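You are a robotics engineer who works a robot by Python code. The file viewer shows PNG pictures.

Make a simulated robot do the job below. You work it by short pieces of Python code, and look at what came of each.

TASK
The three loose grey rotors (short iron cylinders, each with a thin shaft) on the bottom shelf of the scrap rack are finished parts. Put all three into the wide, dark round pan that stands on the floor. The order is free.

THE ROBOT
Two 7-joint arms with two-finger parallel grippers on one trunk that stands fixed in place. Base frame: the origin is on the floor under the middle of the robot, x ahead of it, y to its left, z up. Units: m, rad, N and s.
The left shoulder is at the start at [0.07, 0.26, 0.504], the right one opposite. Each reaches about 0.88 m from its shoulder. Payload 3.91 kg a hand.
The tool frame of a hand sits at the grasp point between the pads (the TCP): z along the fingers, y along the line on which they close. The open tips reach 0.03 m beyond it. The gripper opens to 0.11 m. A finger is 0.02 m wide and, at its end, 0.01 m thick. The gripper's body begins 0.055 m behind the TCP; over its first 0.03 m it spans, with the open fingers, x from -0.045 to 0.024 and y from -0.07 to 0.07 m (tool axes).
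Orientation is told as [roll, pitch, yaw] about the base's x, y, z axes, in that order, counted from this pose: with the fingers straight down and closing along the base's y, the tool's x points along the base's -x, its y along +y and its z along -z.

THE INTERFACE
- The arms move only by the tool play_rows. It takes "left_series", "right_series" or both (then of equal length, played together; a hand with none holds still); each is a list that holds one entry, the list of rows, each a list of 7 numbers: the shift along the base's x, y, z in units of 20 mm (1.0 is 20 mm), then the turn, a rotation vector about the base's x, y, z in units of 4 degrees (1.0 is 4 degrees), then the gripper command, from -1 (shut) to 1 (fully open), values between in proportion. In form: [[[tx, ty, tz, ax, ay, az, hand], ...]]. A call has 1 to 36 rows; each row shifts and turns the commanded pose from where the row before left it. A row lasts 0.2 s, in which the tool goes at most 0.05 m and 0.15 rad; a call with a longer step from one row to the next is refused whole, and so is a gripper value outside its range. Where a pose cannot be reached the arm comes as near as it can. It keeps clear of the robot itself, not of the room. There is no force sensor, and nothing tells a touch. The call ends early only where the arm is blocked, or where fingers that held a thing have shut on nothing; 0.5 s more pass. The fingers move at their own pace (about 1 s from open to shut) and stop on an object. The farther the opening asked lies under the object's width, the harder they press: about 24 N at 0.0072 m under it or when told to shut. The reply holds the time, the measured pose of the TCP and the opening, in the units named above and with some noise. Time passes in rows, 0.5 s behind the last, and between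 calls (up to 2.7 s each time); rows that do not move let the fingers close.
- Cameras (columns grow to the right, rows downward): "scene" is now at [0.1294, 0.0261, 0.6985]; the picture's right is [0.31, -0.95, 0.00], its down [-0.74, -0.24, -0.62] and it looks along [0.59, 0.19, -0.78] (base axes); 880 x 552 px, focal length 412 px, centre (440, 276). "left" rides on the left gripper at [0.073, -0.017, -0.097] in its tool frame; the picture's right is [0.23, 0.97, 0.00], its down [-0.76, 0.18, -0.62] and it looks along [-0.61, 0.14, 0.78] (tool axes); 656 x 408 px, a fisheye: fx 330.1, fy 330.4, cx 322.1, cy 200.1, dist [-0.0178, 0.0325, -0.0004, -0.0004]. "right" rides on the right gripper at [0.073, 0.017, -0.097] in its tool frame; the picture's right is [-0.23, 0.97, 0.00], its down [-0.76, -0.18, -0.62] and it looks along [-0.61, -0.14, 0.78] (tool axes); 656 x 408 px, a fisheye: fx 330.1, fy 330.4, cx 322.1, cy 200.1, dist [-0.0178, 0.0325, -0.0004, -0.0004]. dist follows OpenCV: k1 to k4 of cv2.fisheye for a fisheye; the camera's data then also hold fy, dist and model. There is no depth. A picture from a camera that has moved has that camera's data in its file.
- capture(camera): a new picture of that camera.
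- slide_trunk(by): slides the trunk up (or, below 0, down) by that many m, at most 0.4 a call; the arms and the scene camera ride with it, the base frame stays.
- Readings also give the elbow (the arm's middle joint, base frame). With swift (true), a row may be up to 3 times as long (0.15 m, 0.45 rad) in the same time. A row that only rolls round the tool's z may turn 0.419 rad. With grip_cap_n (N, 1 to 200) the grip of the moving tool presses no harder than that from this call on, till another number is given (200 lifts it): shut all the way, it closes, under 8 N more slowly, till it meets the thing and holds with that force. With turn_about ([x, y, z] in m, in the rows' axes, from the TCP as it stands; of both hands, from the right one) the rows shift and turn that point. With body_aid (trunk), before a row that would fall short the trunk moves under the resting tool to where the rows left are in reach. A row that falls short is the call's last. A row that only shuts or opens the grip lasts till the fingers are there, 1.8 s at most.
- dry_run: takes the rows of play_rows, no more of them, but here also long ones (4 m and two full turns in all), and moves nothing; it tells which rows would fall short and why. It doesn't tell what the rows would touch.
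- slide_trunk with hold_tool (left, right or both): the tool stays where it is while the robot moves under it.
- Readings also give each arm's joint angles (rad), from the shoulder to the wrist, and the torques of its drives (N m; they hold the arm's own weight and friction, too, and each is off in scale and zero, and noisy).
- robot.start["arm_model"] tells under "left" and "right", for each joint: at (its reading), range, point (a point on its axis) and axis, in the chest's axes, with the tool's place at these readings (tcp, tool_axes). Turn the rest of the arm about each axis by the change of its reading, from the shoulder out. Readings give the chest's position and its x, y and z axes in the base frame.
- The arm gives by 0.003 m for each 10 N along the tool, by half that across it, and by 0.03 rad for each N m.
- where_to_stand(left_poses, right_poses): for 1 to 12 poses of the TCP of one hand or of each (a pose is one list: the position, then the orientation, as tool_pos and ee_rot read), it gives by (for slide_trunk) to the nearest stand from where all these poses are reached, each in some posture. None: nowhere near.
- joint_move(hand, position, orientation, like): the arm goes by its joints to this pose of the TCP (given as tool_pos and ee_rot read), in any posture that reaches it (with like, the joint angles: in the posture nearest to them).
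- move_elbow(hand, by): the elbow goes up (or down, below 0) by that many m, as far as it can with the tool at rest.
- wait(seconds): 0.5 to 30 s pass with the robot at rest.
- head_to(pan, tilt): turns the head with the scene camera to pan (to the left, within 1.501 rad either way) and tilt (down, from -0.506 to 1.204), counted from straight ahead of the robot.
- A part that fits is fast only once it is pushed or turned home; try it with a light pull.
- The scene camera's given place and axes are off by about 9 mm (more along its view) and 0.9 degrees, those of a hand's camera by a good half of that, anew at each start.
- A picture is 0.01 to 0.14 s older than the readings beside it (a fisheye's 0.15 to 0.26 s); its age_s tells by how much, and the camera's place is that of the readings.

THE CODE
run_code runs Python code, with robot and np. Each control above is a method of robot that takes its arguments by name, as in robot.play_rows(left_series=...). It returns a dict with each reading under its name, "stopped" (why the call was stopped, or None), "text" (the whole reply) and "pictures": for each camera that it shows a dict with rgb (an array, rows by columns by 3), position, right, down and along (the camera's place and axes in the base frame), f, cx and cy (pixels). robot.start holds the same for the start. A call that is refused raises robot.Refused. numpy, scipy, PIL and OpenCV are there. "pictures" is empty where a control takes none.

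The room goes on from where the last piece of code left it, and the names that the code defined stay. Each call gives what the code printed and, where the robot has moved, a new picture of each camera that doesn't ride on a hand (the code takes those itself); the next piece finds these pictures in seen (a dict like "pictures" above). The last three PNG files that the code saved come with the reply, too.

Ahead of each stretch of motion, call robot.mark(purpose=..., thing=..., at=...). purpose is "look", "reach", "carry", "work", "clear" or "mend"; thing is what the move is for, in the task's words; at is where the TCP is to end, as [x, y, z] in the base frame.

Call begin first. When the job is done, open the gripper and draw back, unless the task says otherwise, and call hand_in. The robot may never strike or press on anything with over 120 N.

Request:
begin()

```text
The code runs in /workdir/runs/start0.
t: 0.0
left_tool_pos: [0.3359, 0.488, 0.3788]
left_ee_rot: [0.0, 0.0, 0.0]
left_gripper_width: 0.1099
left_joint angles: [-0.077, 2.149, 0.072, 2.251, -1.169, 0.424, 2.382]
left_joint torques: [8.12, 22.68, 4.89, -2.95, 0.24, 0.12, -0.36]
left_elbow: [0.1168, 0.5728, 0.7103]
right_tool_pos: [0.4553, 0.0262, 0.3907]
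right_ee_rot: [-0.001, 0.0, 0.001]
right_gripper_width: 0.1101
right_joint angles: [2.29, -0.103, -2.046, 1.716, -0.913, 0.632, -2.854]
right_joint torques: [17.58, 7.4, 4.69, -4.51, 0.01, -0.02, 0.08]
right_elbow: [0.3611, -0.1932, 0.7413]
trunk travel left (down, up): [-0.014, 0.926]
chest position: [0.0001, 0.0003, 0.5048]
chest axes: [[1.0, -0.0002, -0.0001], [0.0002, 1.0, -0.0003], [0.0001, 0.0003, 1.0]]
head pan, tilt: [0.318, 0.901]
at 0 s; pictures: scene
```

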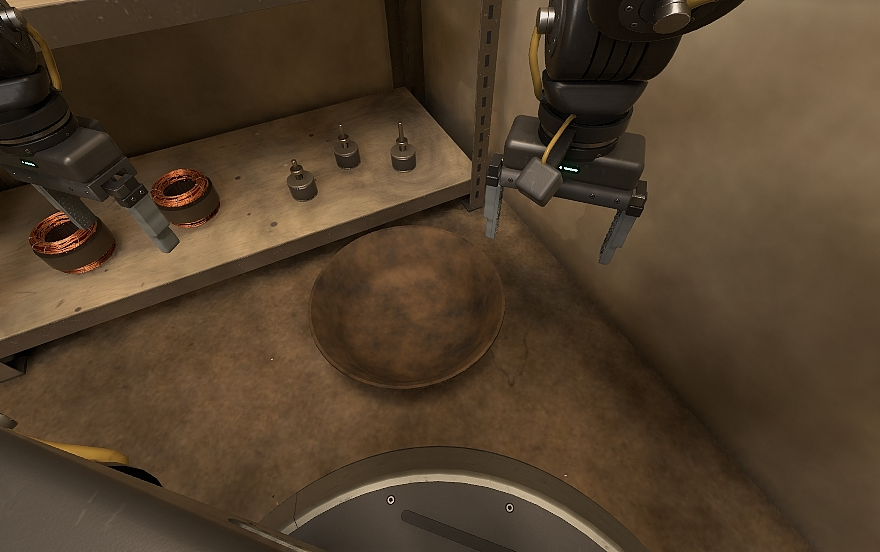

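```python
from PIL import Image
import cv2
print(robot.start.keys())
P={}
for c in ['scene','left','right']:
    r=robot.capture(camera=c)
    p=r['pictures'][c]; P[c]=p
    print(c,{k:v for k,v in p.items() if k!='rgb'})
    im=Image.fromarray(p['rgb']); im=im.resize((im.width*2,im.height*2),Image.LANCZOS); im.save(c+'0.png')
print(robot.start['arm_model'])
```

```text
dict_keys(['stopped', 'text', 't', 'left_tool_pos', 'left_ee_rot', 'left_gripper_width', 'left_joint angles', 'left_joint torques', 'left_elbow', 'right_tool_pos', 'right_ee_rot', 'right_gripper_width', 'right_joint angles', 'right_joint torques', 'right_elbow', 'trunk travel left (down, up)', 'chest position', 'chest axes', 'head pan, tilt', 'pictures', 'arm_model'])
scene {'position': array([0.1294, 0.0261, 0.6985]), 'right': array([ 3.114e-01, -9.503e-01,  2.000e-04]), 'down': array([-0.7448, -0.2442, -0.621 ]), 'along': array([ 0.5901,  0.1932, -0.7838]), 'f': 411.9, 'cx': 440.0, 'cy': 276.0, 'age_s': 0.112}
left {'position': array([0.2629, 0.4705, 0.4765]), 'right': array([-0.2254,  0.9743, -0.0015]), 'down': array([0.7625, 0.1774, 0.6222]), 'along': array([ 0.6065,  0.1391, -0.7828]), 'f': 330.1, 'cx': 322.1, 'cy': 200.1, 'fy': 330.4, 'dist': array([-0.0178,  0.0325, -0.0004, -0.0004]), 'model': 'fisheye', 'age_s': 0.228}
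right {'position': array([0.3832, 0.0445, 0.4878]), 'right': array([2.282e-01, 9.736e-01, 1.000e-04]), 'down': array([ 0.7611, -0.1785,  0.6236]), 'along': array([ 0.6072, -0.1422, -0.7818]), 'f': 330.1, 'cx': 322.1, 'cy': 200.1, 'fy': 330.4, 'dist': array([-0.0178,  0.0325, -0.0004, -0.0004]), 'model': 'fisheye', 'age_s': 0.226}
{'left': {'at': [-0.07732, 2.14833, 0.07121, 2.25113, -1.16902, 0.42464, 2.38272], 'range': [[-1.15192, 2.96706], [-0.40143, 2.56563], [-2.56563, 2.56563], [0.03491, 2.51327], [-1.46608, 1.46608], [-2.00713, 2.00713], [-3.00197, 3.00197]], 'point': [[0.0699, 0.1877, 0.0001], [0.0699, 0.26, 0.0001], [0.0747, 0.3551, 0.062], [0.1168, 0.5758, 0.2057], [0.3114, 0.4659, 0.1358], [0.3346, 0.4879, 0.0652], [0.3347, 0.4879, 0.0102]], 'axis': [[0.0, -1.0, -0.0003], [0.997, 0.0, -0.0771], [-0.0421, -0.8377, -0.5446], [0.0065, 0.5448, -0.8385], [-0.6612, -0.6267, -0.4123], [-0.6879, 0.7258, -0.0001], [-0.0003, -0.0002, 1.0]], 'slides': [False, False, False, False, False, False, False], 'tcp': [0.3347, 0.4879, -0.1248], 'tool_axes': [[-1.0, 0.0003, -0.0003], [0.0003, 1.0, 0.0002], [0.0003, 0.0002, -1.0]]}, 'right': {'at': [2.2904, -0.1035, -2.04465, 1.71548, -0.91281, 0.63198, -2.85292], 'range': [[-1.15192, 2.96706], [-0.40143, 2.56563], [-2.56563, 2.56563], [0.03491, 2.51327], [-1.46608, 1.46608], [-2.00713, 2.00713], [-3.00197, 3.00197]], 'point': [[0.0699, -0.1879, 0.0], [0.0699, -0.2603, 0.0], [0.1548, -0.2486, 0.0744], [0.3602, -0.1938, 0.2356], [0.4123, 0.0132, 0.1393], [0.4562, 0.0261, 0.0767], [0.4562, 0.0261, 0.0217]], 'axis': [[0.0, -1.0, -0.0003], [0.6591, 0.0002, -0.752], [0.748, 0.1032, 0.6556], [-0.622, 0.4538, 0.6382], [0.7736, 0.2298, 0.5906], [-0.2843, 0.9587, -0.0006], [0.0, -0.0006, -1.0]], 'slides': [False, False, False, False, False, False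, False], 'tcp': [0.4562, 0.026, -0.1133], 'tool_axes': [[-1.0, 0.0004, 0.0], [0.0004, 1.0, -0.0006], [0.0, -0.0006, -1.0]]}}
at 0 s; pictures: scene0.png, left0.png, right0.png
```

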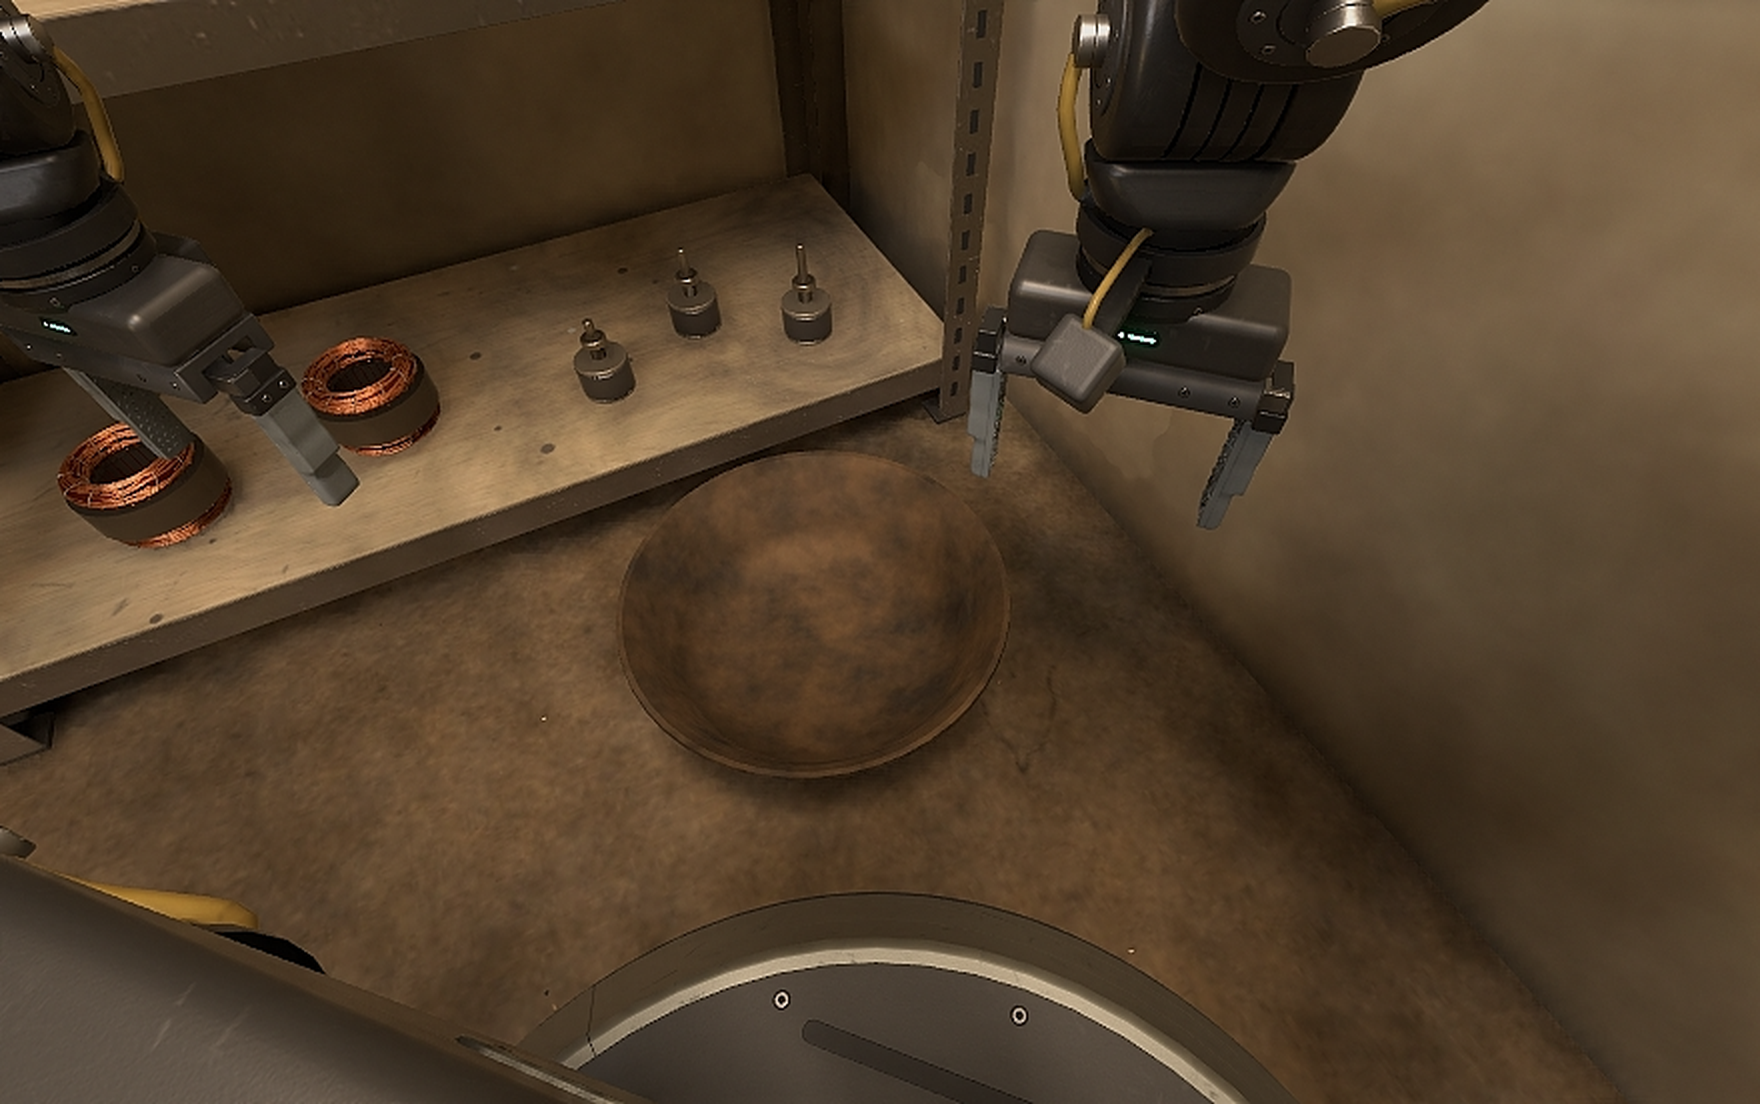

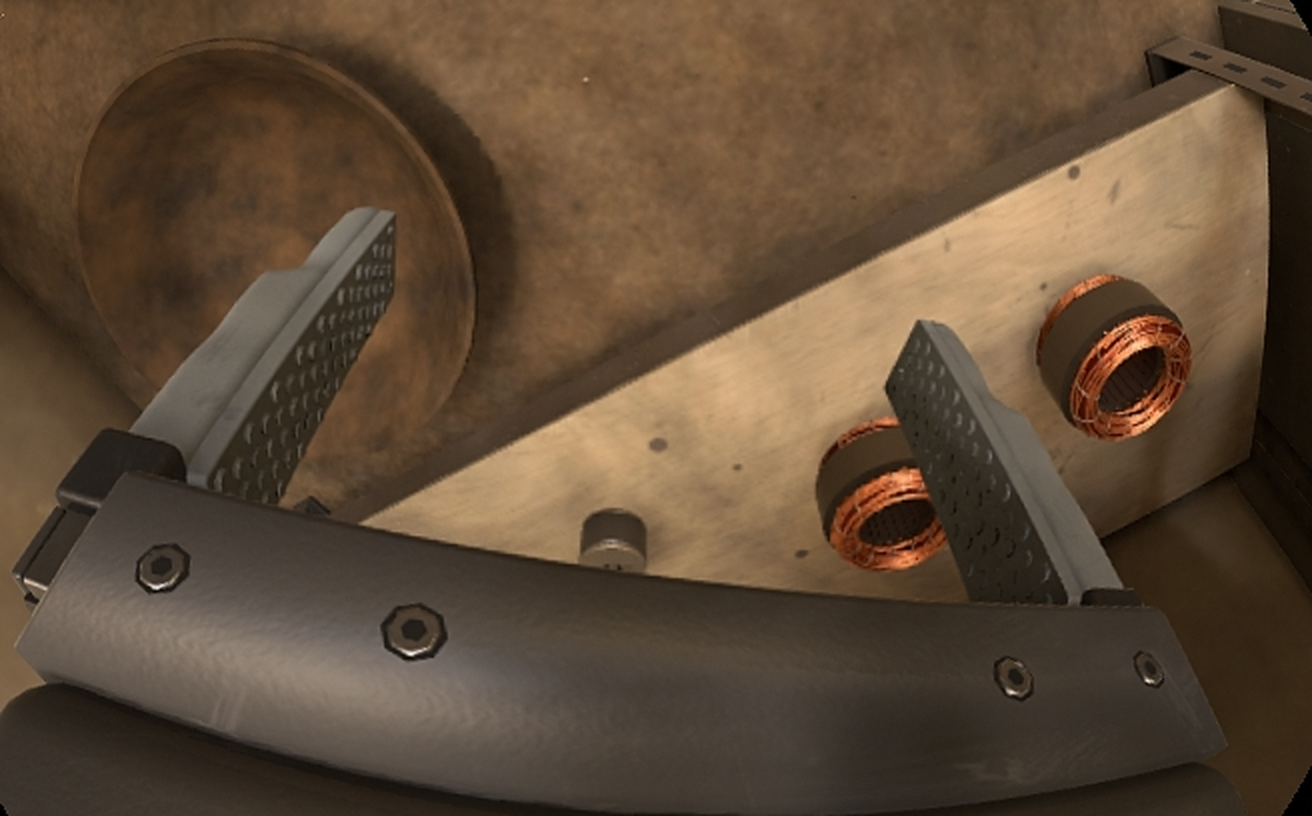

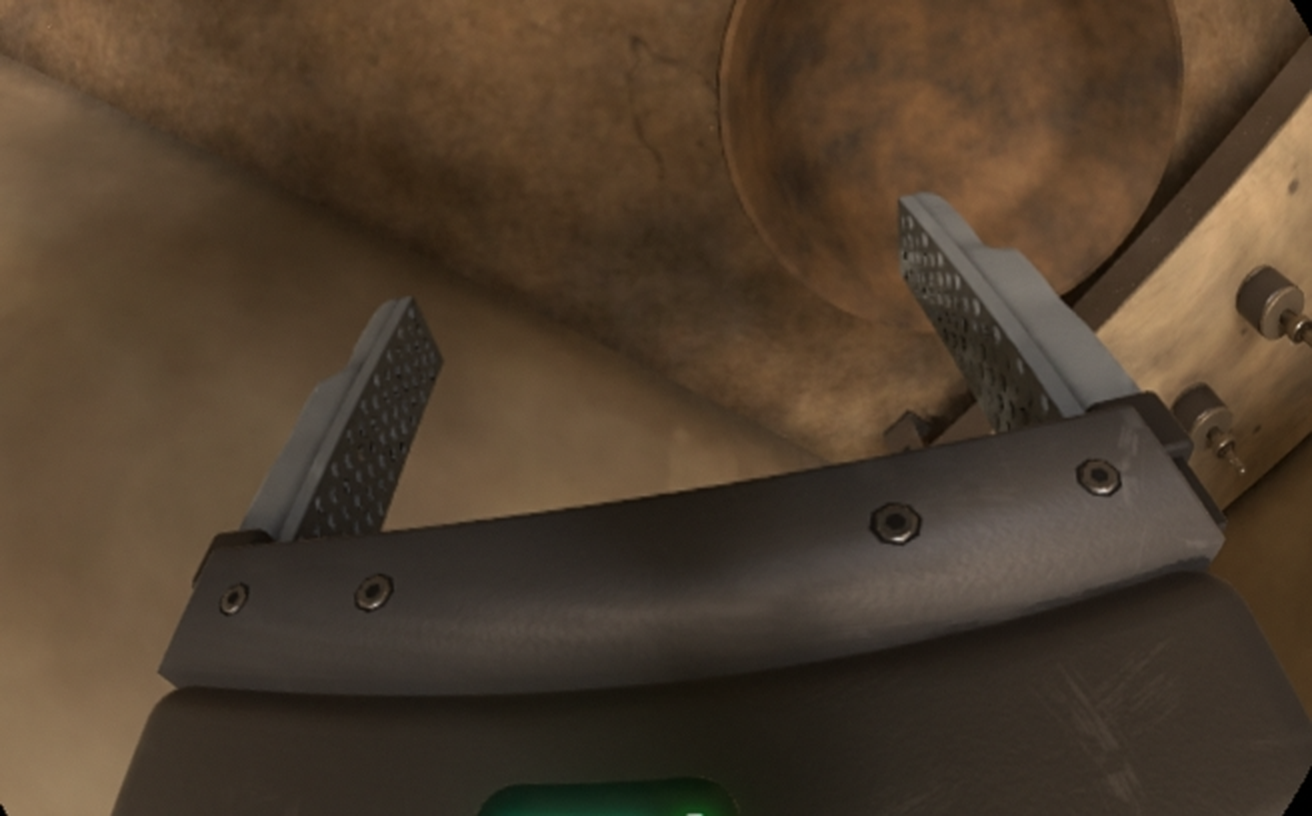

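```python
def ray(p,u,v):
    if p.get('model')=='fisheye':
        K=np.array([[p['f'],0,p['cx']],[0,p['fy'],p['cy']],[0,0,1]])
        x=(u-p['cx'])/p['f']; y=(v-p['cy'])/p['fy']; td=np.hypot(x,y); k=p['dist']; t=td
        for _ in range(20):
            t-= (t*(1+k[0]*t**2+k[1]*t**4+k[2]*t**6+k[3]*t**8)-td)/(1+3*k[0]*t**2+5*k[1]*t**4+7*k[2]*t**6+9*k[3]*t**8)
        s=np.sin(t)/max(td,1e-9); d=np.array([x*s,y*s,np.cos(t)])
    else:
        d=np.array([(u-p['cx'])/p['f'],(v-p['cy'])/p['f'],1])
    d=d[0]*np.array(p['right'])+d[1]*np.array(p['down'])+d[2]*np.array(p['along'])
    return np.array(p['position']),d/np.linalg.norm(d)
def proj(p,X):
    X=np.atleast_2d(X)-np.array(p['position'])
    x,y,z=X@p['right'],X@p['down'],X@p['along']
    if p.get('model')=='fisheye':
        r=np.hypot(x,y); t=np.arctan2(r,z); k=p['dist']; td=t*(1+k[0]*t**2+k[1]*t**4+k[2]*t**6+k[3]*t**8)
        return np.c_[p['cx']+p['f']*td*x/r,p['cy']+p['fy']*td*y/r]
    return np.c_[p['cx']+p['f']*x/z,p['cy']+p['f']*y/z]
def onz(p,u,v,z):
    o,d=ray(p,u,v); return o+d*(z-o[2])/d[2]
def tri(*obs):
    A=np.zeros((3,3));b=np.zeros(3);R=[]
    for p,u,v in obs:
        o,d=ray(p,u,v);M=np.eye(3)-np.outer(d,d);A+=M;b+=M@o;R.append((o,M))
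    X=np.linalg.solve(A,b); return X.round(4),[round(float(np.linalg.norm(M@(X-o))),4) for o,M in R]
def crop(p,box,s,name,gain=1.0,pts=None):
    from PIL import ImageDraw
    a=np.clip(p['rgb'].astype(float)*gain,0,255).astype(np.uint8)
    im=Image.fromarray(a).crop(box); im=im.resize((im.width*s,im.height*s),Image.BICUBIC)
    d=ImageDraw.Draw(im)
    for u in range((box[0]//10+1)*10,box[2],10):
        x=(u-box[0]+.5)*s; d.line([x,0,x,6],fill='yellow'); 
        if u%20==0:d.text((x-8,8),str(u),fill='yellow')
    for v in range((box[1]//10+1)*10,box[3],10):
        y=(v-box[1]+.5)*s; d.line([0,y,6,y],fill='yellow'); 
        if v%20==0:d.text((8,y-5),str(v),fill='yellow')
    if pts is not None:
        for u,v in pts:
            x=(u-box[0]+.5)*s;y=(v-box[1]+.5)*s; d.ellipse([x-1,y-1,x+1,y+1],fill='cyan')
    im.save(name)
S,L,Rr=P['scene'],P['left'],P['right']
print('spot1',tri((S,273.5,224),(L,329,222)))
print('spot1 3',tri((S,273.5,224),(L,329,222),(Rr,646.5,93)))
print('spot2',tri((S,237.5,178),(L,400.5,276.5)))
print('spot3',tri((S,78,309),(L,537,86)))
print('floor speck',tri((S,271.7,359),(L,292.5,39.5)))
crop(S,(260,100,440,220),8,'a.png',1.4)
crop(Rr,(560,110,656,260),7,'b.png',1.4)
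crop(L,(260,230,360,300),8,'c.png',1.2)
```

```text
spot1 (array([0.6221, 0.5646, 0.0719]), [0.0025, 0.0025])
spot1 3 (array([0.5929, 0.5509, 0.1015]), [0.0134, 0.0062, 0.0093])
spot2 (array([0.7478, 0.7495, 0.058 ]), [0.0, 0.0])
spot3 (array([0.3104, 0.7804, 0.0824]), [0.0114, 0.0114])
floor speck (array([ 0.369 ,  0.4464, -0.0181]), [0.0069, 0.0069])
at 0 s; pictures: a.png, b.png, c.png
```

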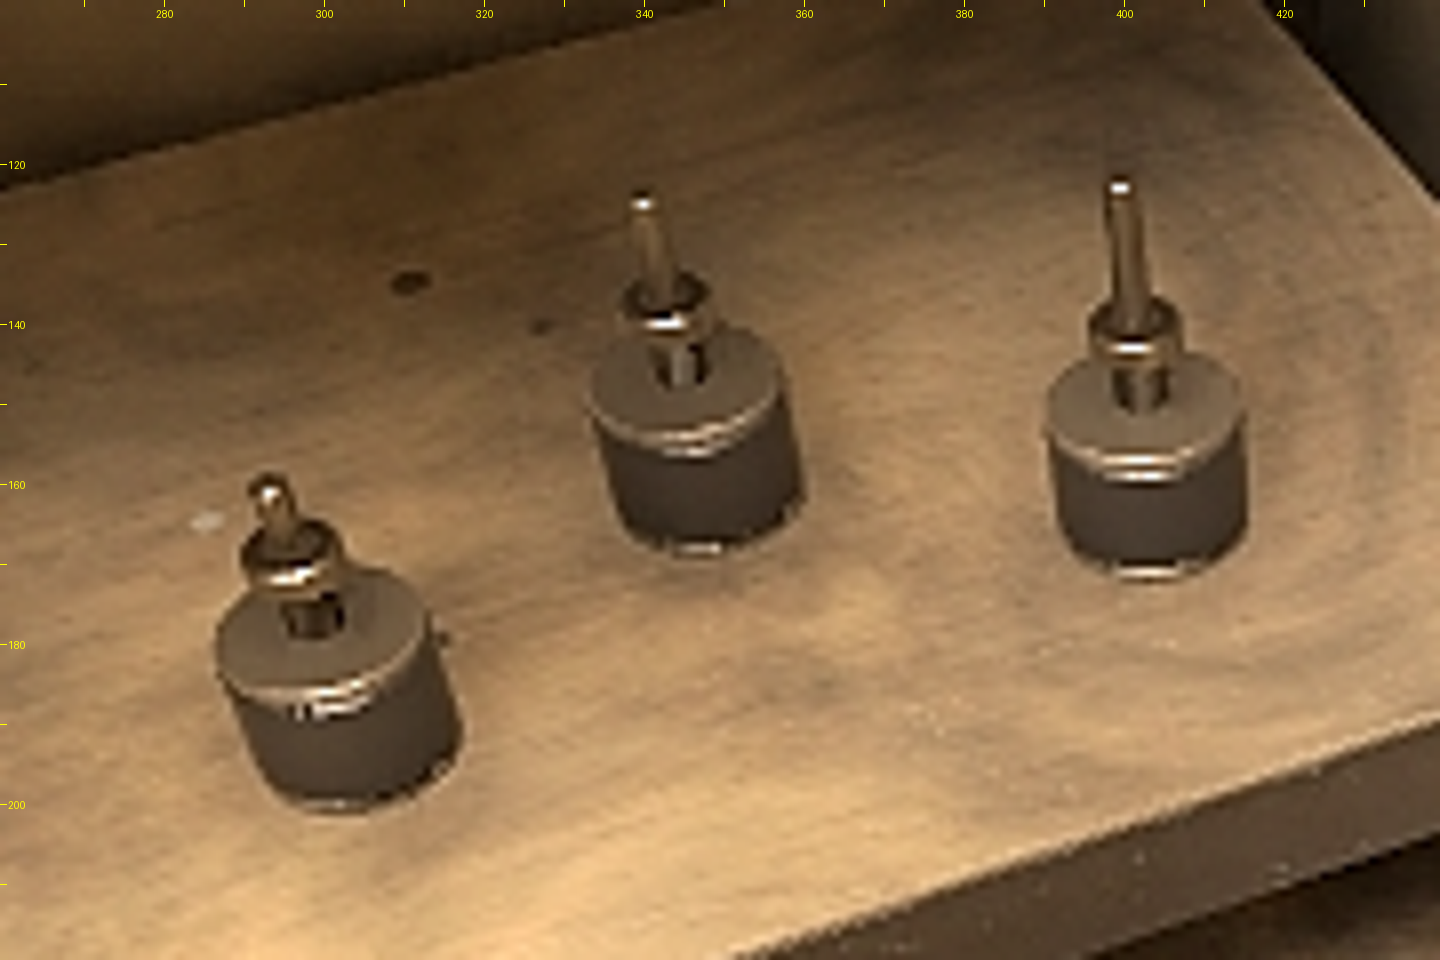

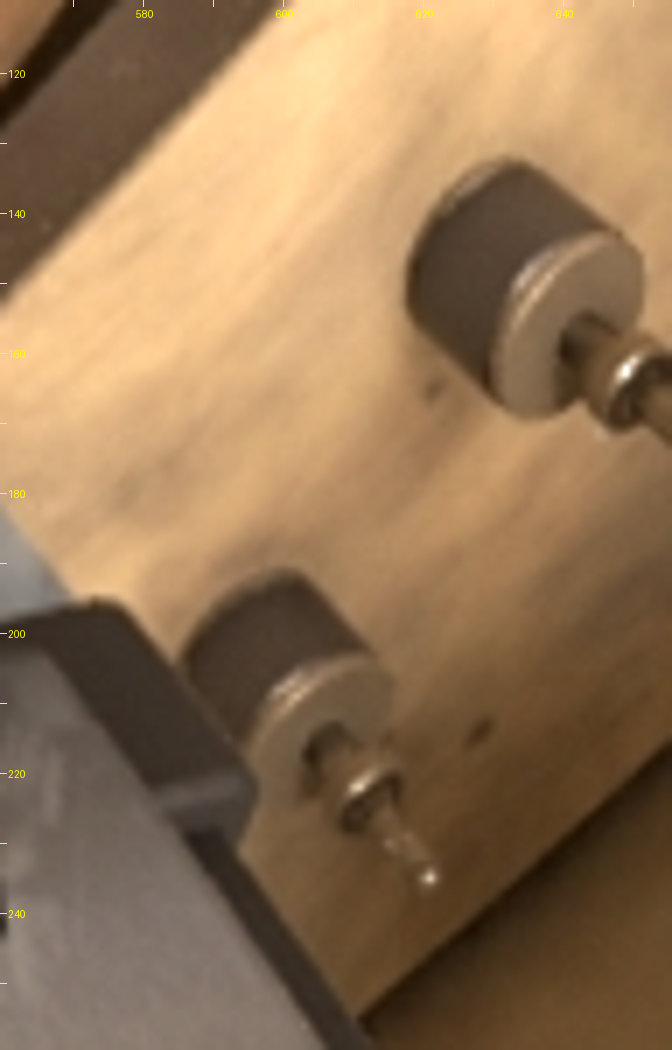

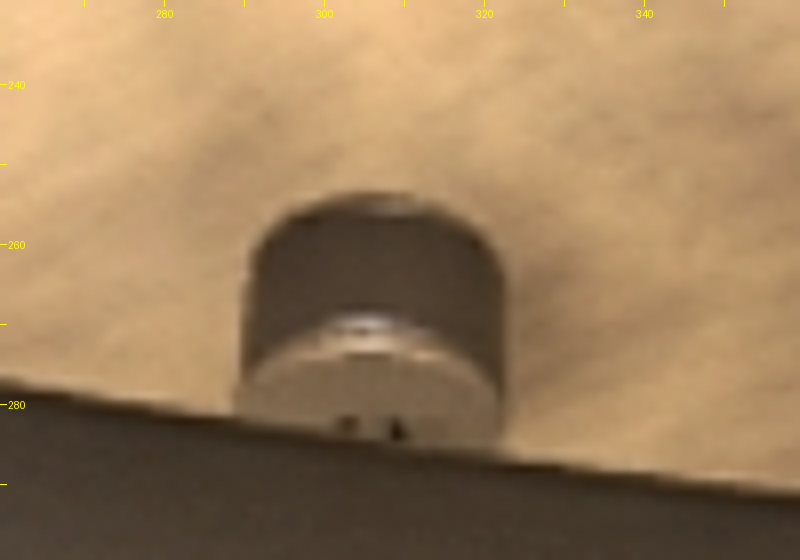

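```python
from scipy.optimize import least_squares
from scipy.spatial.transform import Rotation as Rot
def adj(p,e):
    q=dict(p); M=np.c_[p['right'],p['down'],p['along']]
    q['position']=p['position']+M@e[:3]
    M2=M@Rot.from_rotvec(e[3:6]).as_matrix()
    q['right'],q['down'],q['along']=M2.T
    return q
feats={
 's1':([('scene',273.5,224),('left',329,222),('right',646.5,93)],'shelf'),
 's2':([('scene',237.5,178),('left',400.5,276.5)],'shelf'),
 's2b':([('scene',248.5,214),('left',368.7,233.5)],'shelf'),
 's3':([('scene',78,309),('left',537,86)],'shelf'),
 's4':([('scene',311,135),('right',628,214)],'shelf'),
 's5':([('scene',314.5,179.3),('right',621.3,165)],'shelf'),
 'speck':([('scene',271.7,359),('left',292.5,39.5)],'floor'),
 'crack1':([('scene',511,384),('right',318.5,21)],'floor'),
 'crack2':([('scene',526,334),('right',330,89)],'floor'),
 'Atop':([('scene',299.5,178.5),('right',640.5,156),('left',305.5,284)],None),
 'Btop':([('scene',345.3,147.5),('right',605,215)],None),
 'Btip':([('scene',339.8,125),('right',620.7,234.7)],None),
}
names=list(feats); cams=['scene','left','right']
X0=np.array([tri(*[(P[c],u,v) for c,u,v in feats[n][0]])[0] for n in names])
def res(x):
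    E=x[:18].reshape(3,6); zs=x[18]; X=x[19:].reshape(-1,3)
    Q={c:adj(P[c],E[i]) for i,c in enumerate(cams)}
    r=list(E[0]/[.005,.005,.008,.009,.009,.009])+list(E[1]/[.003,.003,.004,.005,.005,.005])+list(E[2]/[.003,.003,.004,.005,.005,.005])
    for n,Xi in zip(names,X):
        for c,u,v in feats[n][0]:
            r+=list((proj(Q[c],Xi)[0]-[u,v])/(1.5 if 'crack' in n else .6))
        if feats[n][1]=='shelf': r.append((Xi[2]-zs)/.0005)
        if feats[n][1]=='floor': r.append(Xi[2]/.0005)
    return np.array(r)
sol=least_squares(res,np.r_[np.zeros(18),.1,X0.ravel()])
print(sol.cost,sol.x[:18].reshape(3,6).round(4),sol.x[18])
cov=np.linalg.inv(sol.jac.T@sol.jac); sd=np.sqrt(np.diag(cov))
for i,(n,Xi) in enumerate(zip(names,sol.x[19:].reshape(-1,3))): print(n,Xi.round(4),sd[19+3*i:22+3*i].round(4))
E=sol.x[:18].reshape(3,6); Q={c:adj(P[c],E[i]) for i,c in enumerate(cams)}; zs=sol.x[18]
for n,(u,v) in dict(fr=(470,180),fl=(0,341),br=(404,87),bl=(125,157)).items(): print(n,onz(Q['scene'],u,v,zs).round(3))
print('post foot',onz(Q['scene'],477,208,0))
print('wall',onz(Q['scene'],505,200,0),onz(Q['scene'],810,545,0))
for n,(u,v) in dict(A=(299.5,178.5),B=(345.3,147.5),C=(402.3,150.3)).items(): print(n,onz(Q['scene'],u,v,sol.x[19+3*9+2]).round(4))
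```

```text
12.720152406395469 [[-0.0057 -0.0002  0.003  -0.0094 -0.0183  0.0031]
 [ 0.0012 -0.0023  0.0064  0.0035  0.0003  0.003 ]
 [-0.0031  0.0028 -0.0036 -0.0067  0.0023 -0.    ]] 0.10173936757169413
s1 [0.5873 0.557  0.1018] [0.0035 0.0035 0.0027]
s2 [0.6894 0.7164 0.1017] [0.0045 0.0046 0.0028]
s2b [0.5965 0.623  0.1017] [0.0037 0.0038 0.0028]
s3 [0.2998 0.7691 0.1017] [0.0031 0.0046 0.0028]
s4 [0.8894 0.6401 0.1017] [0.0058 0.0049 0.0028]
s5 [0.7375 0.5458 0.1017] [0.0045 0.0039 0.0028]
speck [0.3567 0.4513 0.    ] [0.003  0.003  0.0005]
crack1 [ 0.4475  0.0205 -0.    ] [0.0034 0.0032 0.0005]
crack2 [ 0.5565  0.014  -0.    ] [0.0037 0.0034 0.0005]
Atop [0.6899 0.5421 0.1427] [0.0041 0.0036 0.0028]
Btop [0.8194 0.501  0.1413] [0.0083 0.007  0.0062]
Btip [0.8212 0.5033 0.1957] [0.008  0.0067 0.0053]
fr [0.842 0.212 0.102]
fl [0.21  0.841 0.102]
br [1.179 0.505 0.102]
bl [0.674 1.026 0.102]
post foot [0.86664113 0.19701177 0.        ]
wall [0.91565464 0.1384262  0.        ] [ 0.34565281 -0.4311036   0.        ]
A [0.6894 0.5425 0.1427]
B [0.817  0.4996 0.1427]
C [0.8458 0.3723 0.1427]
at 0 s; pictures: none, as the robot has not moved
```

```python
nrm=np.array([1,1,0])/2**.5
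def onpl(p,u,v,n,d0):
    o,d=ray(p,u,v); return o+d*(d0-o@n)/(d@n)
for uv in [(40,51),(150,27),(275,0),(25,13),(85,0),(470,194),(483,0),(500,0),(474,180),(487,180)]: print(uv,onpl(Q['scene'],*uv,nrm,.744).round(3))
# pan rim
rimS=[(310,310),(320,268),(345,243),(400,225.5),(450,231),(490,262),(505,300),(495,335),(460,371),(400,389),(350,378),(320,345)]
rimL=[(39,110),(55,55),(115,19),(170,36),(215,87),(238,150),(225,195),(55,180)]
rimR=[(360,50),(368,5),(375,108),(410,150),(450,165),(570,105),(591,50),(588,10)]
def rr(x):
    r=[]
    for c,pts in (('scene',rimS),('left',rimL),('right',rimR)):
        for u,v in pts: r.append(np.linalg.norm(onz(Q[c],u,v,x[2])[:2]-x[:2])-x[3])
    return r
s=least_squares(rr,[.5,.2,.08,.18]); print('pan',s.x.round(4),np.round(s.fun,3))
for n,(u1,u2,v1,v2) in dict(A=(286.3,313.2,181,176),B=(333,358,149.5,146),C=(390,415,151,150)).items():
    print(n,np.linalg.norm(onz(Q['scene'],u1,v1,.1427)-onz(Q['scene'],u2,v2,.1427)))
for n,(u,v),xy in [('A',(293,160.5),(.6894,.5425)),('Ab',(295.7,168),(.6894,.5425)),('B',(339.8,124.5),(.817,.4996)),('Bb',(342.7,136),(.817,.4996)),('C',(399.4,122.5),(.8458,.3723)),('Cb',(401,139.5),(.8458,.3723))]:
    o,d=ray(Q['scene'],u,v); t=((np.array(xy)-o[:2])@d[:2])/(d[:2]@d[:2]); print(n,(o+t*d).round(4))
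for n,xy in dict(A=(.6894,.5425),B=(.817,.4996),C=(.8458,.3723)).items():
    yaw=np.arctan2(xy[1]-.26,xy[0]-.07)
    for pit in (30,45,55,65,75):
        r=robot.where_to_stand(left_poses=[[xy[0],xy[1],.13,0,-np.radians(pit),yaw]])
        print(n,pit,round(yaw,2),r['text'])
```

```text
(40, 51) [0.441 0.612 0.495]
(150, 27) [0.522 0.53  0.498]
(275, 0) [0.628 0.425 0.502]
(25, 13) [0.448 0.604 0.531]
(85, 0) [0.489 0.563 0.533]
(470, 194) [0.842 0.21  0.062]
(483, 0) [0.845 0.207 0.452]
(500, 0) [0.867 0.185 0.447]
(474, 180) [0.848 0.204 0.099]
(487, 180) [0.872 0.18  0.086]
pan [0.512  0.2353 0.0975 0.1735] [-0.004  0.002  0.003 -0.003 -0.001 -0.003  0.002  0.001  0.002  0.005
  0.005 -0.003 -0.01  -0.009  0.002  0.002 -0.002  0.003 -0.     0.018
 -0.001 -0.001 -0.002  0.    -0.002 -0.005  0.001 -0.001]
A 0.05577722929314863
B 0.05626265178075777
C 0.05588820751213973
A [0.6893 0.5426 0.1882]
Ab [0.6893 0.5426 0.1697]
B [0.8168 0.4999 0.2004]
Bb [0.8171 0.4995 0.1722]
C [0.8458 0.3724 0.2112]
Cb [0.8456 0.3727 0.1703]
A 30 0.43 by: 0.0
A 45 0.43 by: 0.0
A 55 0.43 by: 0.0
A 65 0.43 by: 0.0
A 75 0.43 by: 0.0
B 30 0.31 by: None
B 45 0.31 by: None
B 55 0.31 by: None
B 65 0.31 by: None
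B 75 0.31 by: None
C 30 0.14 by: None
C 45 0.14 by: None
C 55 0.14 by: None
C 65 0.14 by: None
C 75 0.14 by: None
at 0 s; pictures: scene
```

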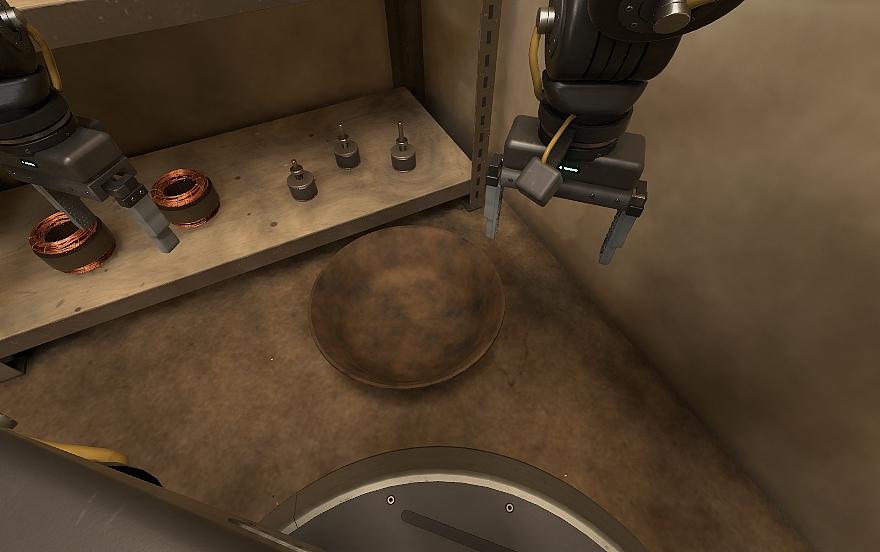

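```python
AM=robot.start['arm_model']
def fk(q,side='left',chest=np.array([0,0,.5048])):
    m=AM[side]; R=np.eye(3); t=np.zeros(3); pts=[]
    for i in range(7):
        p=np.array(m['point'][i]); a=np.array(m['axis'][i]); a=a/np.linalg.norm(a)
        pts.append(R@p+t+chest)
        Ri=Rot.from_rotvec(a*(q[i]-m['at'][i])).as_matrix()
        t=t+R@(p-Ri@p); R=R@Ri
    return R@np.array(m['tcp'])+t+chest, R@np.array(m['tool_axes']).T, np.array(pts)
R0=np.diag([-1.,1,-1])
def Rof(rpy): return Rot.from_euler('xyz',rpy).as_matrix()@R0
def rpyof(R): return Rot.from_matrix(R@R0.T).as_euler('xyz')
q=np.array([1,0,0,.035,0,0,0]); p,R,pts=fk(q); print(np.linalg.norm(p-pts[1]),np.linalg.norm(pts[5]-pts[1]),pts.round(3),p)
for n,xy in dict(B=(.817,.4996),C=(.8458,.3723)).items():
    yaw=np.arctan2(xy[1]-.26,xy[0]-.07); u=np.array([np.cos(yaw),np.sin(yaw)])
    for z in (.125,.16):
      for pit in (35,45,55,65,75):
        for back in np.arange(0,.1,.01):
            r=robot.where_to_stand(left_poses=[[*(np.array(xy)-back*u),z,0,-np.radians(pit),yaw]])
            if r['by'] is not None: break
        print(n,z,pit,round(back,3),r['text'])
```

```text
0.879034410565555 0.6890606090621996 [[0.07  0.188 0.505]
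 [0.07  0.26  0.505]
 [0.166 0.26  0.444]
 [0.405 0.26  0.327]
 [0.589 0.26  0.181]
 [0.656 0.26  0.142]
 [0.703 0.26  0.114]] [0.81892332 0.26018261 0.0448091 ]
B 0.125 35 0.06 by: 0.0
B 0.125 45 0.05 by: 0.0
B 0.125 55 0.04 by: 0.0
B 0.125 65 0.03 by: 0.0
B 0.125 75 0.04 by: 0.0
B 0.16 35 0.05 by: 0.0
B 0.16 45 0.03 by: 0.0
B 0.16 55 0.02 by: 0.0
B 0.16 65 0.02 by: 0.0
B 0.16 75 0.02 by: 0.0
C 0.125 35 0.06 by: 0.0
C 0.125 45 0.05 by: 0.0
C 0.125 55 0.04 by: 0.0
C 0.125 65 0.03 by: 0.0
C 0.125 75 0.04 by: 0.0
C 0.16 35 0.05 by: 0.0
C 0.16 45 0.03 by: 0.0
C 0.16 55 0.02 by: 0.0
C 0.16 65 0.02 by: 0.0
C 0.16 75 0.02 by: 0.0
at 0 s; pictures: scene
```

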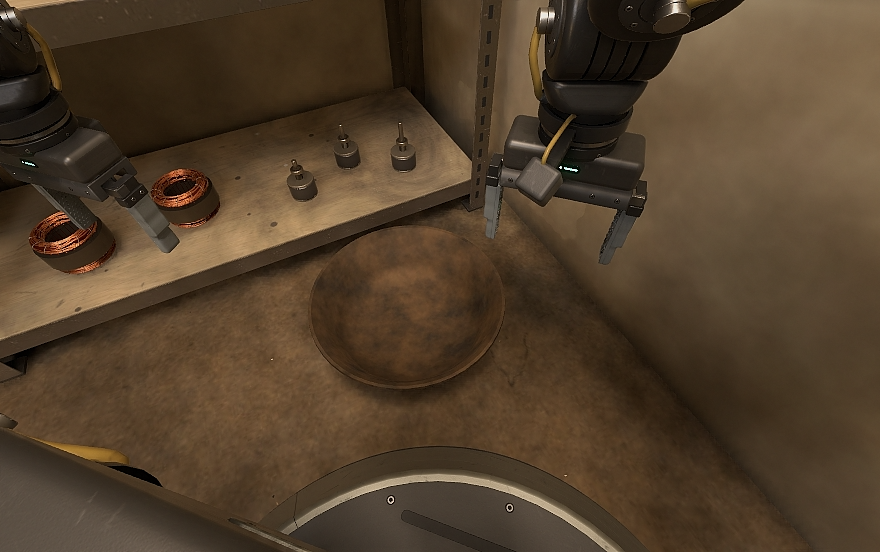

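```python
def Rt(th,psi):
    th,psi=np.radians([th,psi])
    z=np.array([np.cos(th)*np.cos(psi),np.cos(th)*np.sin(psi),-np.sin(th)])
    x=np.array([np.sin(th)*np.cos(psi),np.sin(th)*np.sin(psi),np.cos(th)])
    return np.c_[x,np.cross(z,x),z]
def rows_from(states):
    # states: [x,y,z,theta,psi,grip]
    rows=[]
    for a,b in zip(states[:-1],states[1:]):
        rv=Rot.from_matrix(Rt(b[3],b[4])@Rt(a[3],a[4]).T).as_rotvec()
        rows.append([float(v) for v in np.r_[(np.array(b[:3])-a[:3])/.02,np.degrees(rv)/4,np.clip(b[5],-1,1)]])
    return rows
def lin(a,b,n): return [np.array(a,float)+(np.array(b,float)-a)*k/n for k in range(1,n+1)]
st0=np.array([.3355,.488,.3795,90,180,1])
print(Rt(90,180).round(2))
preA=np.array([.625,.512,.205,45,25,1])
gA=np.array([.689,.542,.135,45,25,1])
base=[st0]+lin(st0,preA,6)+[gA]
print(robot.dry_run(left_series=[rows_from(base)])['text'])
pan=np.array([.52,.26,.045,55,5,1]); above=np.array([.53,.28,.2,50,10,1])
print(robot.dry_run(left_series=[rows_from(base+[preA,above,pan])])['text'])
for n,xy in dict(B=(.817,.4996),C=(.8458,.3723)).items():
    yaw=np.arctan2(xy[1]-.26,xy[0]-.07); u=np.array([np.cos(yaw),np.sin(yaw)])
    sts=[np.r_[np.array(xy)-b*u,.135,27,np.degrees(yaw),1] for b in (.1,.05,.04,.03,.025,.02,.015,.01,.005,0)]
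    r=robot.dry_run(left_series=[rows_from(base+[preA,above]+sts)]); print(n,r['text'])
print(r.keys())
```

```text
[[-1.  0. -0.]
 [ 0.  1.  0.]
 [ 0.  0. -1.]]
left hand would fall short: row 7 (row 7: joint 1, 2 at its end (1 is at the shoulder); short by 0.079 m and 0.0 rad; another posture of the arm reaches the last pose; with body_aid the robot looks for a place from which the rows are in reach)
left hand would fall short: row 7, 8, 9, 10 (row 7: joint 1, 2 at its end (1 is at the shoulder); short by 0.079 m and 0.0 rad; another posture of the arm reaches the last pose; with body_aid the robot looks for a place from which the rows are in reach)
B left hand would fall short: row 7, 8, 9, 10, 11, 12, 13, 14, 15, 16, 17, 18, 19 (row 7: joint 1, 2 at its end (1 is at the shoulder); short by 0.079 m and 0.0 rad; another posture of the arm reaches the last pose; with body_aid the robot looks for a place from which the rows are in reach)
C left hand would fall short: row 7, 8, 9, 10, 11, 12, 13, 14, 15, 16, 17, 18, 19 (row 7: joint 1, 2 at its end (1 is at the shoulder); short by 0.079 m and 0.0 rad; another posture of the arm reaches the last pose; with body_aid the robot looks for a place from which the rows are in reach)
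dict_keys(['stopped', 'text', 'left hand would fall short', 'pictures'])
at 0 s; pictures: scene
```

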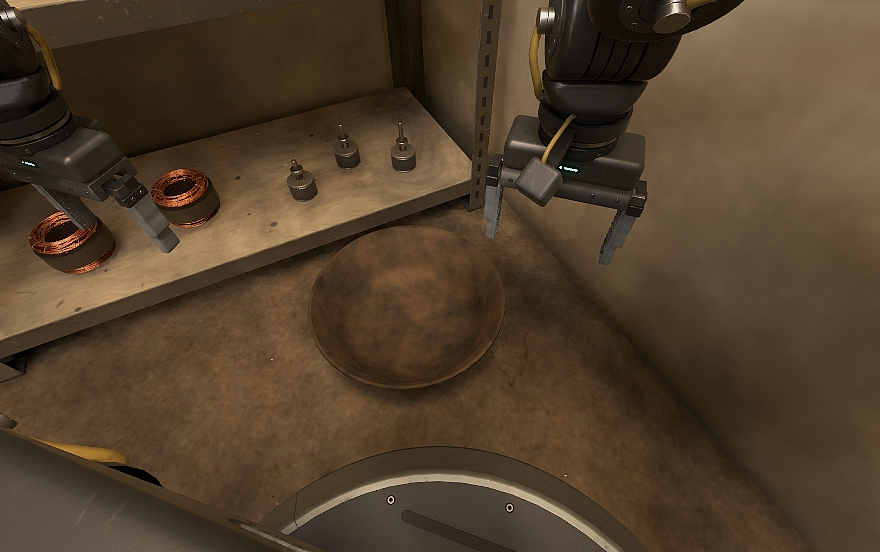

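```python
rng=np.array(AM['left']['range']); q0=np.array(AM['left']['at'])
def ik(p,R,qi,q3=None,chest=np.array([0,0,.5048])):
    def f(q):
        pp,RR,_=fk(q,chest=chest)
        r=np.r_[(pp-p)*10,Rot.from_matrix(RR@R.T).as_rotvec(),(q-qi)*1e-3]
        return r if q3 is None else np.r_[r,(q[2]-q3)*.1]
    s=least_squares(f,np.clip(qi,rng[:,0]+.01,rng[:,1]-.01),bounds=(rng[:,0],rng[:,1])); return s.x,np.linalg.norm(s.fun[:6])
np.set_printoptions(precision=3,suppress=True,linewidth=160)
for nm,s_ in dict(preA=preA,gA=gA,above=above,pan=pan,gB=np.array([.808,.497,.135,27,17.8,1]),gC=np.array([.836,.371,.135,27,8.2,1])).items():
    for q3 in (-.8,-1.3,-1.7,-2.1):
        q,e=ik(s_[:3],Rt(s_[3],s_[4]),np.array([1.3,.7,q3,1.,0,0,0]),q3)
        print(nm,q,round(e,4),'elbow',fk(q)[2][3])
```

```text
preA [ 0.833  1.019 -0.8    1.632 -0.969 -0.887 -1.099] 0.0 elbow [0.245 0.571 0.375]
preA [ 1.146  1.087 -1.3    1.646 -0.863 -0.787 -0.922] 0.0 elbow [0.258 0.581 0.429]
preA [ 1.412  1.085 -1.7    1.657 -0.774 -0.722 -0.798] 0.0 elbow [0.271 0.58  0.469]
preA [ 1.665  1.032 -2.1    1.668 -0.668 -0.66  -0.665] 0.0 elbow [0.288 0.571 0.51 ]
gA [ 0.802  0.85  -0.8    1.206 -0.587 -0.748 -1.557] 0.0 elbow [0.277 0.53  0.335]
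gA [ 1.055  0.917 -1.3    1.21  -0.561 -0.623 -1.247] 0.0 elbow [0.295 0.542 0.387]
gA [ 1.267  0.914 -1.7    1.219 -0.509 -0.537 -1.028] 0.0 elbow [0.312 0.541 0.425]
gA [ 1.466  0.862 -2.1    1.229 -0.431 -0.459 -0.803] 0.0 elbow [0.334 0.53  0.461]
above [ 1.349  0.755 -1.586  2.158 -1.466 -0.92  -0.041] 0.0361 elbow [0.359 0.497 0.439]
above [ 1.409  0.727 -1.675  2.158 -1.466 -0.913  0.027] 0.0161 elbow [0.369 0.489 0.453]
above [ 1.449  0.705 -1.736  2.159 -1.466 -0.909  0.076] 0.0015 elbow [0.375 0.482 0.462]
above [ 1.679  0.632 -2.1    2.169 -1.209 -0.876  0.119] 0.0 elbow [0.391 0.462 0.524]
pan [ 0.437  0.656 -0.8    1.857 -0.779 -1.179 -1.387] 0.0 elbow [0.222 0.473 0.23 ]
pan [ 0.773  0.751 -1.3    1.857 -0.776 -1.085 -1.01 ] 0.0 elbow [0.283 0.497 0.298]
pan [ 1.044  0.739 -1.7    1.862 -0.716 -1.02  -0.778] 0.0 elbow [0.328 0.492 0.351]
pan [ 1.299  0.648 -2.1    1.868 -0.619 -0.957 -0.549] 0.0 elbow [0.372 0.467 0.405]
gB [ 0.894  0.515 -0.8    0.688 -0.035 -0.396 -2.106] 0.0 elbow [0.349 0.427 0.309]
gB [ 1.033  0.581 -1.3    0.688 -0.041 -0.382 -1.656] 0.0 elbow [0.36  0.443 0.342]
gB [ 1.159  0.587 -1.7    0.688 -0.039 -0.37  -1.31 ] 0.0 elbow [0.373 0.444 0.368]
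gB [ 1.278  0.551 -2.1    0.688 -0.033 -0.36  -0.96 ] 0.0 elbow [0.387 0.435 0.393]
gC [ 0.912  0.365 -0.8    0.7   -0.033 -0.404 -2.213] 0.0 elbow [0.369 0.374 0.301]
gC [ 1.049  0.435 -1.3    0.7   -0.04  -0.39  -1.742] 0.0 elbow [0.382 0.393 0.335]
gC [ 1.173  0.442 -1.7    0.7   -0.039 -0.378 -1.377] 0.0 elbow [0.396 0.394 0.364]
gC [ 1.289  0.404 -2.1    0.7   -0.033 -0.367 -1.01 ] 0.0 elbow [0.41  0.384 0.39 ]
at 0 s; pictures: none, as the robot has not moved
```

```python
print('stators',onz(Q['scene'],180,187,.18),onz(Q['scene'],62,232,.18), tri((Q['scene'],180,187),(Q['left'],446,260)),tri((Q['scene'],62,232),(Q['left'],565,188)))
preA=np.array([.605,.503,.235,48,25,1])
for q3 in (-1.3,-1.8):
    qA,e=ik(preA[:3],Rt(*preA[3:5]),np.array([1.3,.7,q3,1.,0,0,0]),q3); print(qA)
    for t in np.linspace(0,1,11):
        p,R,pts=fk(q0+(qA-q0)*t); print(round(t,1),'tcp',p,'depth',round(p@nrm,3),'z',R[:,2],'elb',pts[3],'wr',pts[5])
crop(S,(440,0,720,280),4,'a.png',1.6)
crop(S,(0,0,220,280),4,'b.png',1.6)
```

```text
stators [0.559 0.718 0.18 ] [0.395 0.836 0.18 ] (array([0.562, 0.724, 0.174]), [0.0017, 0.0017]) (array([0.393, 0.828, 0.185]), [0.0006, 0.0006])
[ 1.241  1.107 -1.3    1.734 -1.09  -0.749 -0.748]
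0.0 tcp [0.335 0.488 0.38 ] depth 0.582 z [ 0.  0. -1.] elb [0.117 0.576 0.711] wr [0.335 0.488 0.57 ]
0.1 tcp [0.348 0.519 0.365] depth 0.613 z [ 0.126 -0.015 -0.992] elb [0.091 0.598 0.677] wr [0.324 0.522 0.554]
0.2 tcp [0.362 0.545 0.345] depth 0.641 z [ 0.229 -0.016 -0.973] elb [0.075 0.615 0.639] wr [0.318 0.548 0.53 ]
0.3 tcp [0.378 0.564 0.321] depth 0.666 z [ 0.311 -0.007 -0.95 ] elb [0.07  0.628 0.599] wr [0.319 0.565 0.502]
0.4 tcp [0.399 0.574 0.294] depth 0.688 z [ 0.374  0.009 -0.927] elb [0.074 0.636 0.559] wr [0.328 0.572 0.47 ]
0.5 tcp [0.424 0.576 0.268] depth 0.707 z [ 0.421  0.031 -0.906] elb [0.089 0.639 0.522] wr [0.344 0.57  0.44 ]
0.6 tcp [0.454 0.571 0.245] depth 0.724 z [ 0.458  0.061 -0.887] elb [0.113 0.637 0.49 ] wr [0.366 0.559 0.413]
0.7 tcp [0.488 0.559 0.228] depth 0.74 z [ 0.491  0.099 -0.866] elb [0.143 0.631 0.466] wr [0.395 0.54  0.392]
0.8 tcp [0.525 0.542 0.219] depth 0.755 z [ 0.523  0.149 -0.839] elb [0.179 0.619 0.45 ] wr [0.426 0.514 0.379]
0.9 tcp [0.565 0.523 0.221] depth 0.769 z [ 0.561  0.21  -0.801] elb [0.219 0.604 0.445] wr [0.458 0.483 0.373]
1.0 tcp [0.605 0.503 0.235] depth 0.783 z [ 0.606  0.283 -0.743] elb [0.258 0.585 0.449] wr [0.49  0.449 0.376]
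[ 1.577  1.099 -1.8    1.752 -0.94  -0.667 -0.636]
0.0 tcp [0.335 0.488 0.38 ] depth 0.582 z [ 0.  0. -1.] elb [0.117 0.576 0.711] wr [0.335 0.488 0.57 ]
0.1 tcp [0.342 0.521 0.362] depth 0.61 z [ 0.12  -0.03  -0.992] elb [0.086 0.599 0.676] wr [0.319 0.526 0.551]
0.2 tcp [0.352 0.545 0.336] depth 0.635 z [ 0.219 -0.048 -0.975] elb [0.067 0.616 0.636] wr [0.31  0.554 0.521]
0.3 tcp [0.366 0.56  0.305] depth 0.655 z [ 0.296 -0.056 -0.954] elb [0.061 0.629 0.593] wr [0.31  0.57  0.486]
0.4 tcp [0.387 0.564 0.273] depth 0.673 z [ 0.353 -0.055 -0.934] elb [0.068 0.637 0.552] wr [0.32  0.574 0.45 ]
0.5 tcp [0.414 0.559 0.242] depth 0.688 z [ 0.396 -0.045 -0.917] elb [0.087 0.639 0.516] wr [0.339 0.567 0.417]
0.6 tcp [0.447 0.547 0.218] depth 0.703 z [ 0.43  -0.02  -0.903] elb [0.116 0.637 0.489] wr [0.365 0.551 0.39 ]
0.7 tcp [0.484 0.532 0.203] depth 0.718 z [ 0.463  0.024 -0.886] elb [0.152 0.629 0.473] wr [0.396 0.528 0.371]
0.8 tcp [0.523 0.517 0.199] depth 0.736 z [ 0.5    0.089 -0.862] elb [0.192 0.618 0.469] wr [0.428 0.501 0.363]
0.9 tcp [0.564 0.507 0.209] depth 0.757 z [ 0.547  0.176 -0.818] elb [0.232 0.602 0.478] wr [0.46  0.473 0.365]
1.0 tcp [0.605 0.503 0.235] depth 0.783 z [ 0.606  0.283 -0.743] elb [0.269 0.584 0.499] wr [0.49  0.449 0.376]
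at 0 s; pictures: a.png, b.png
```

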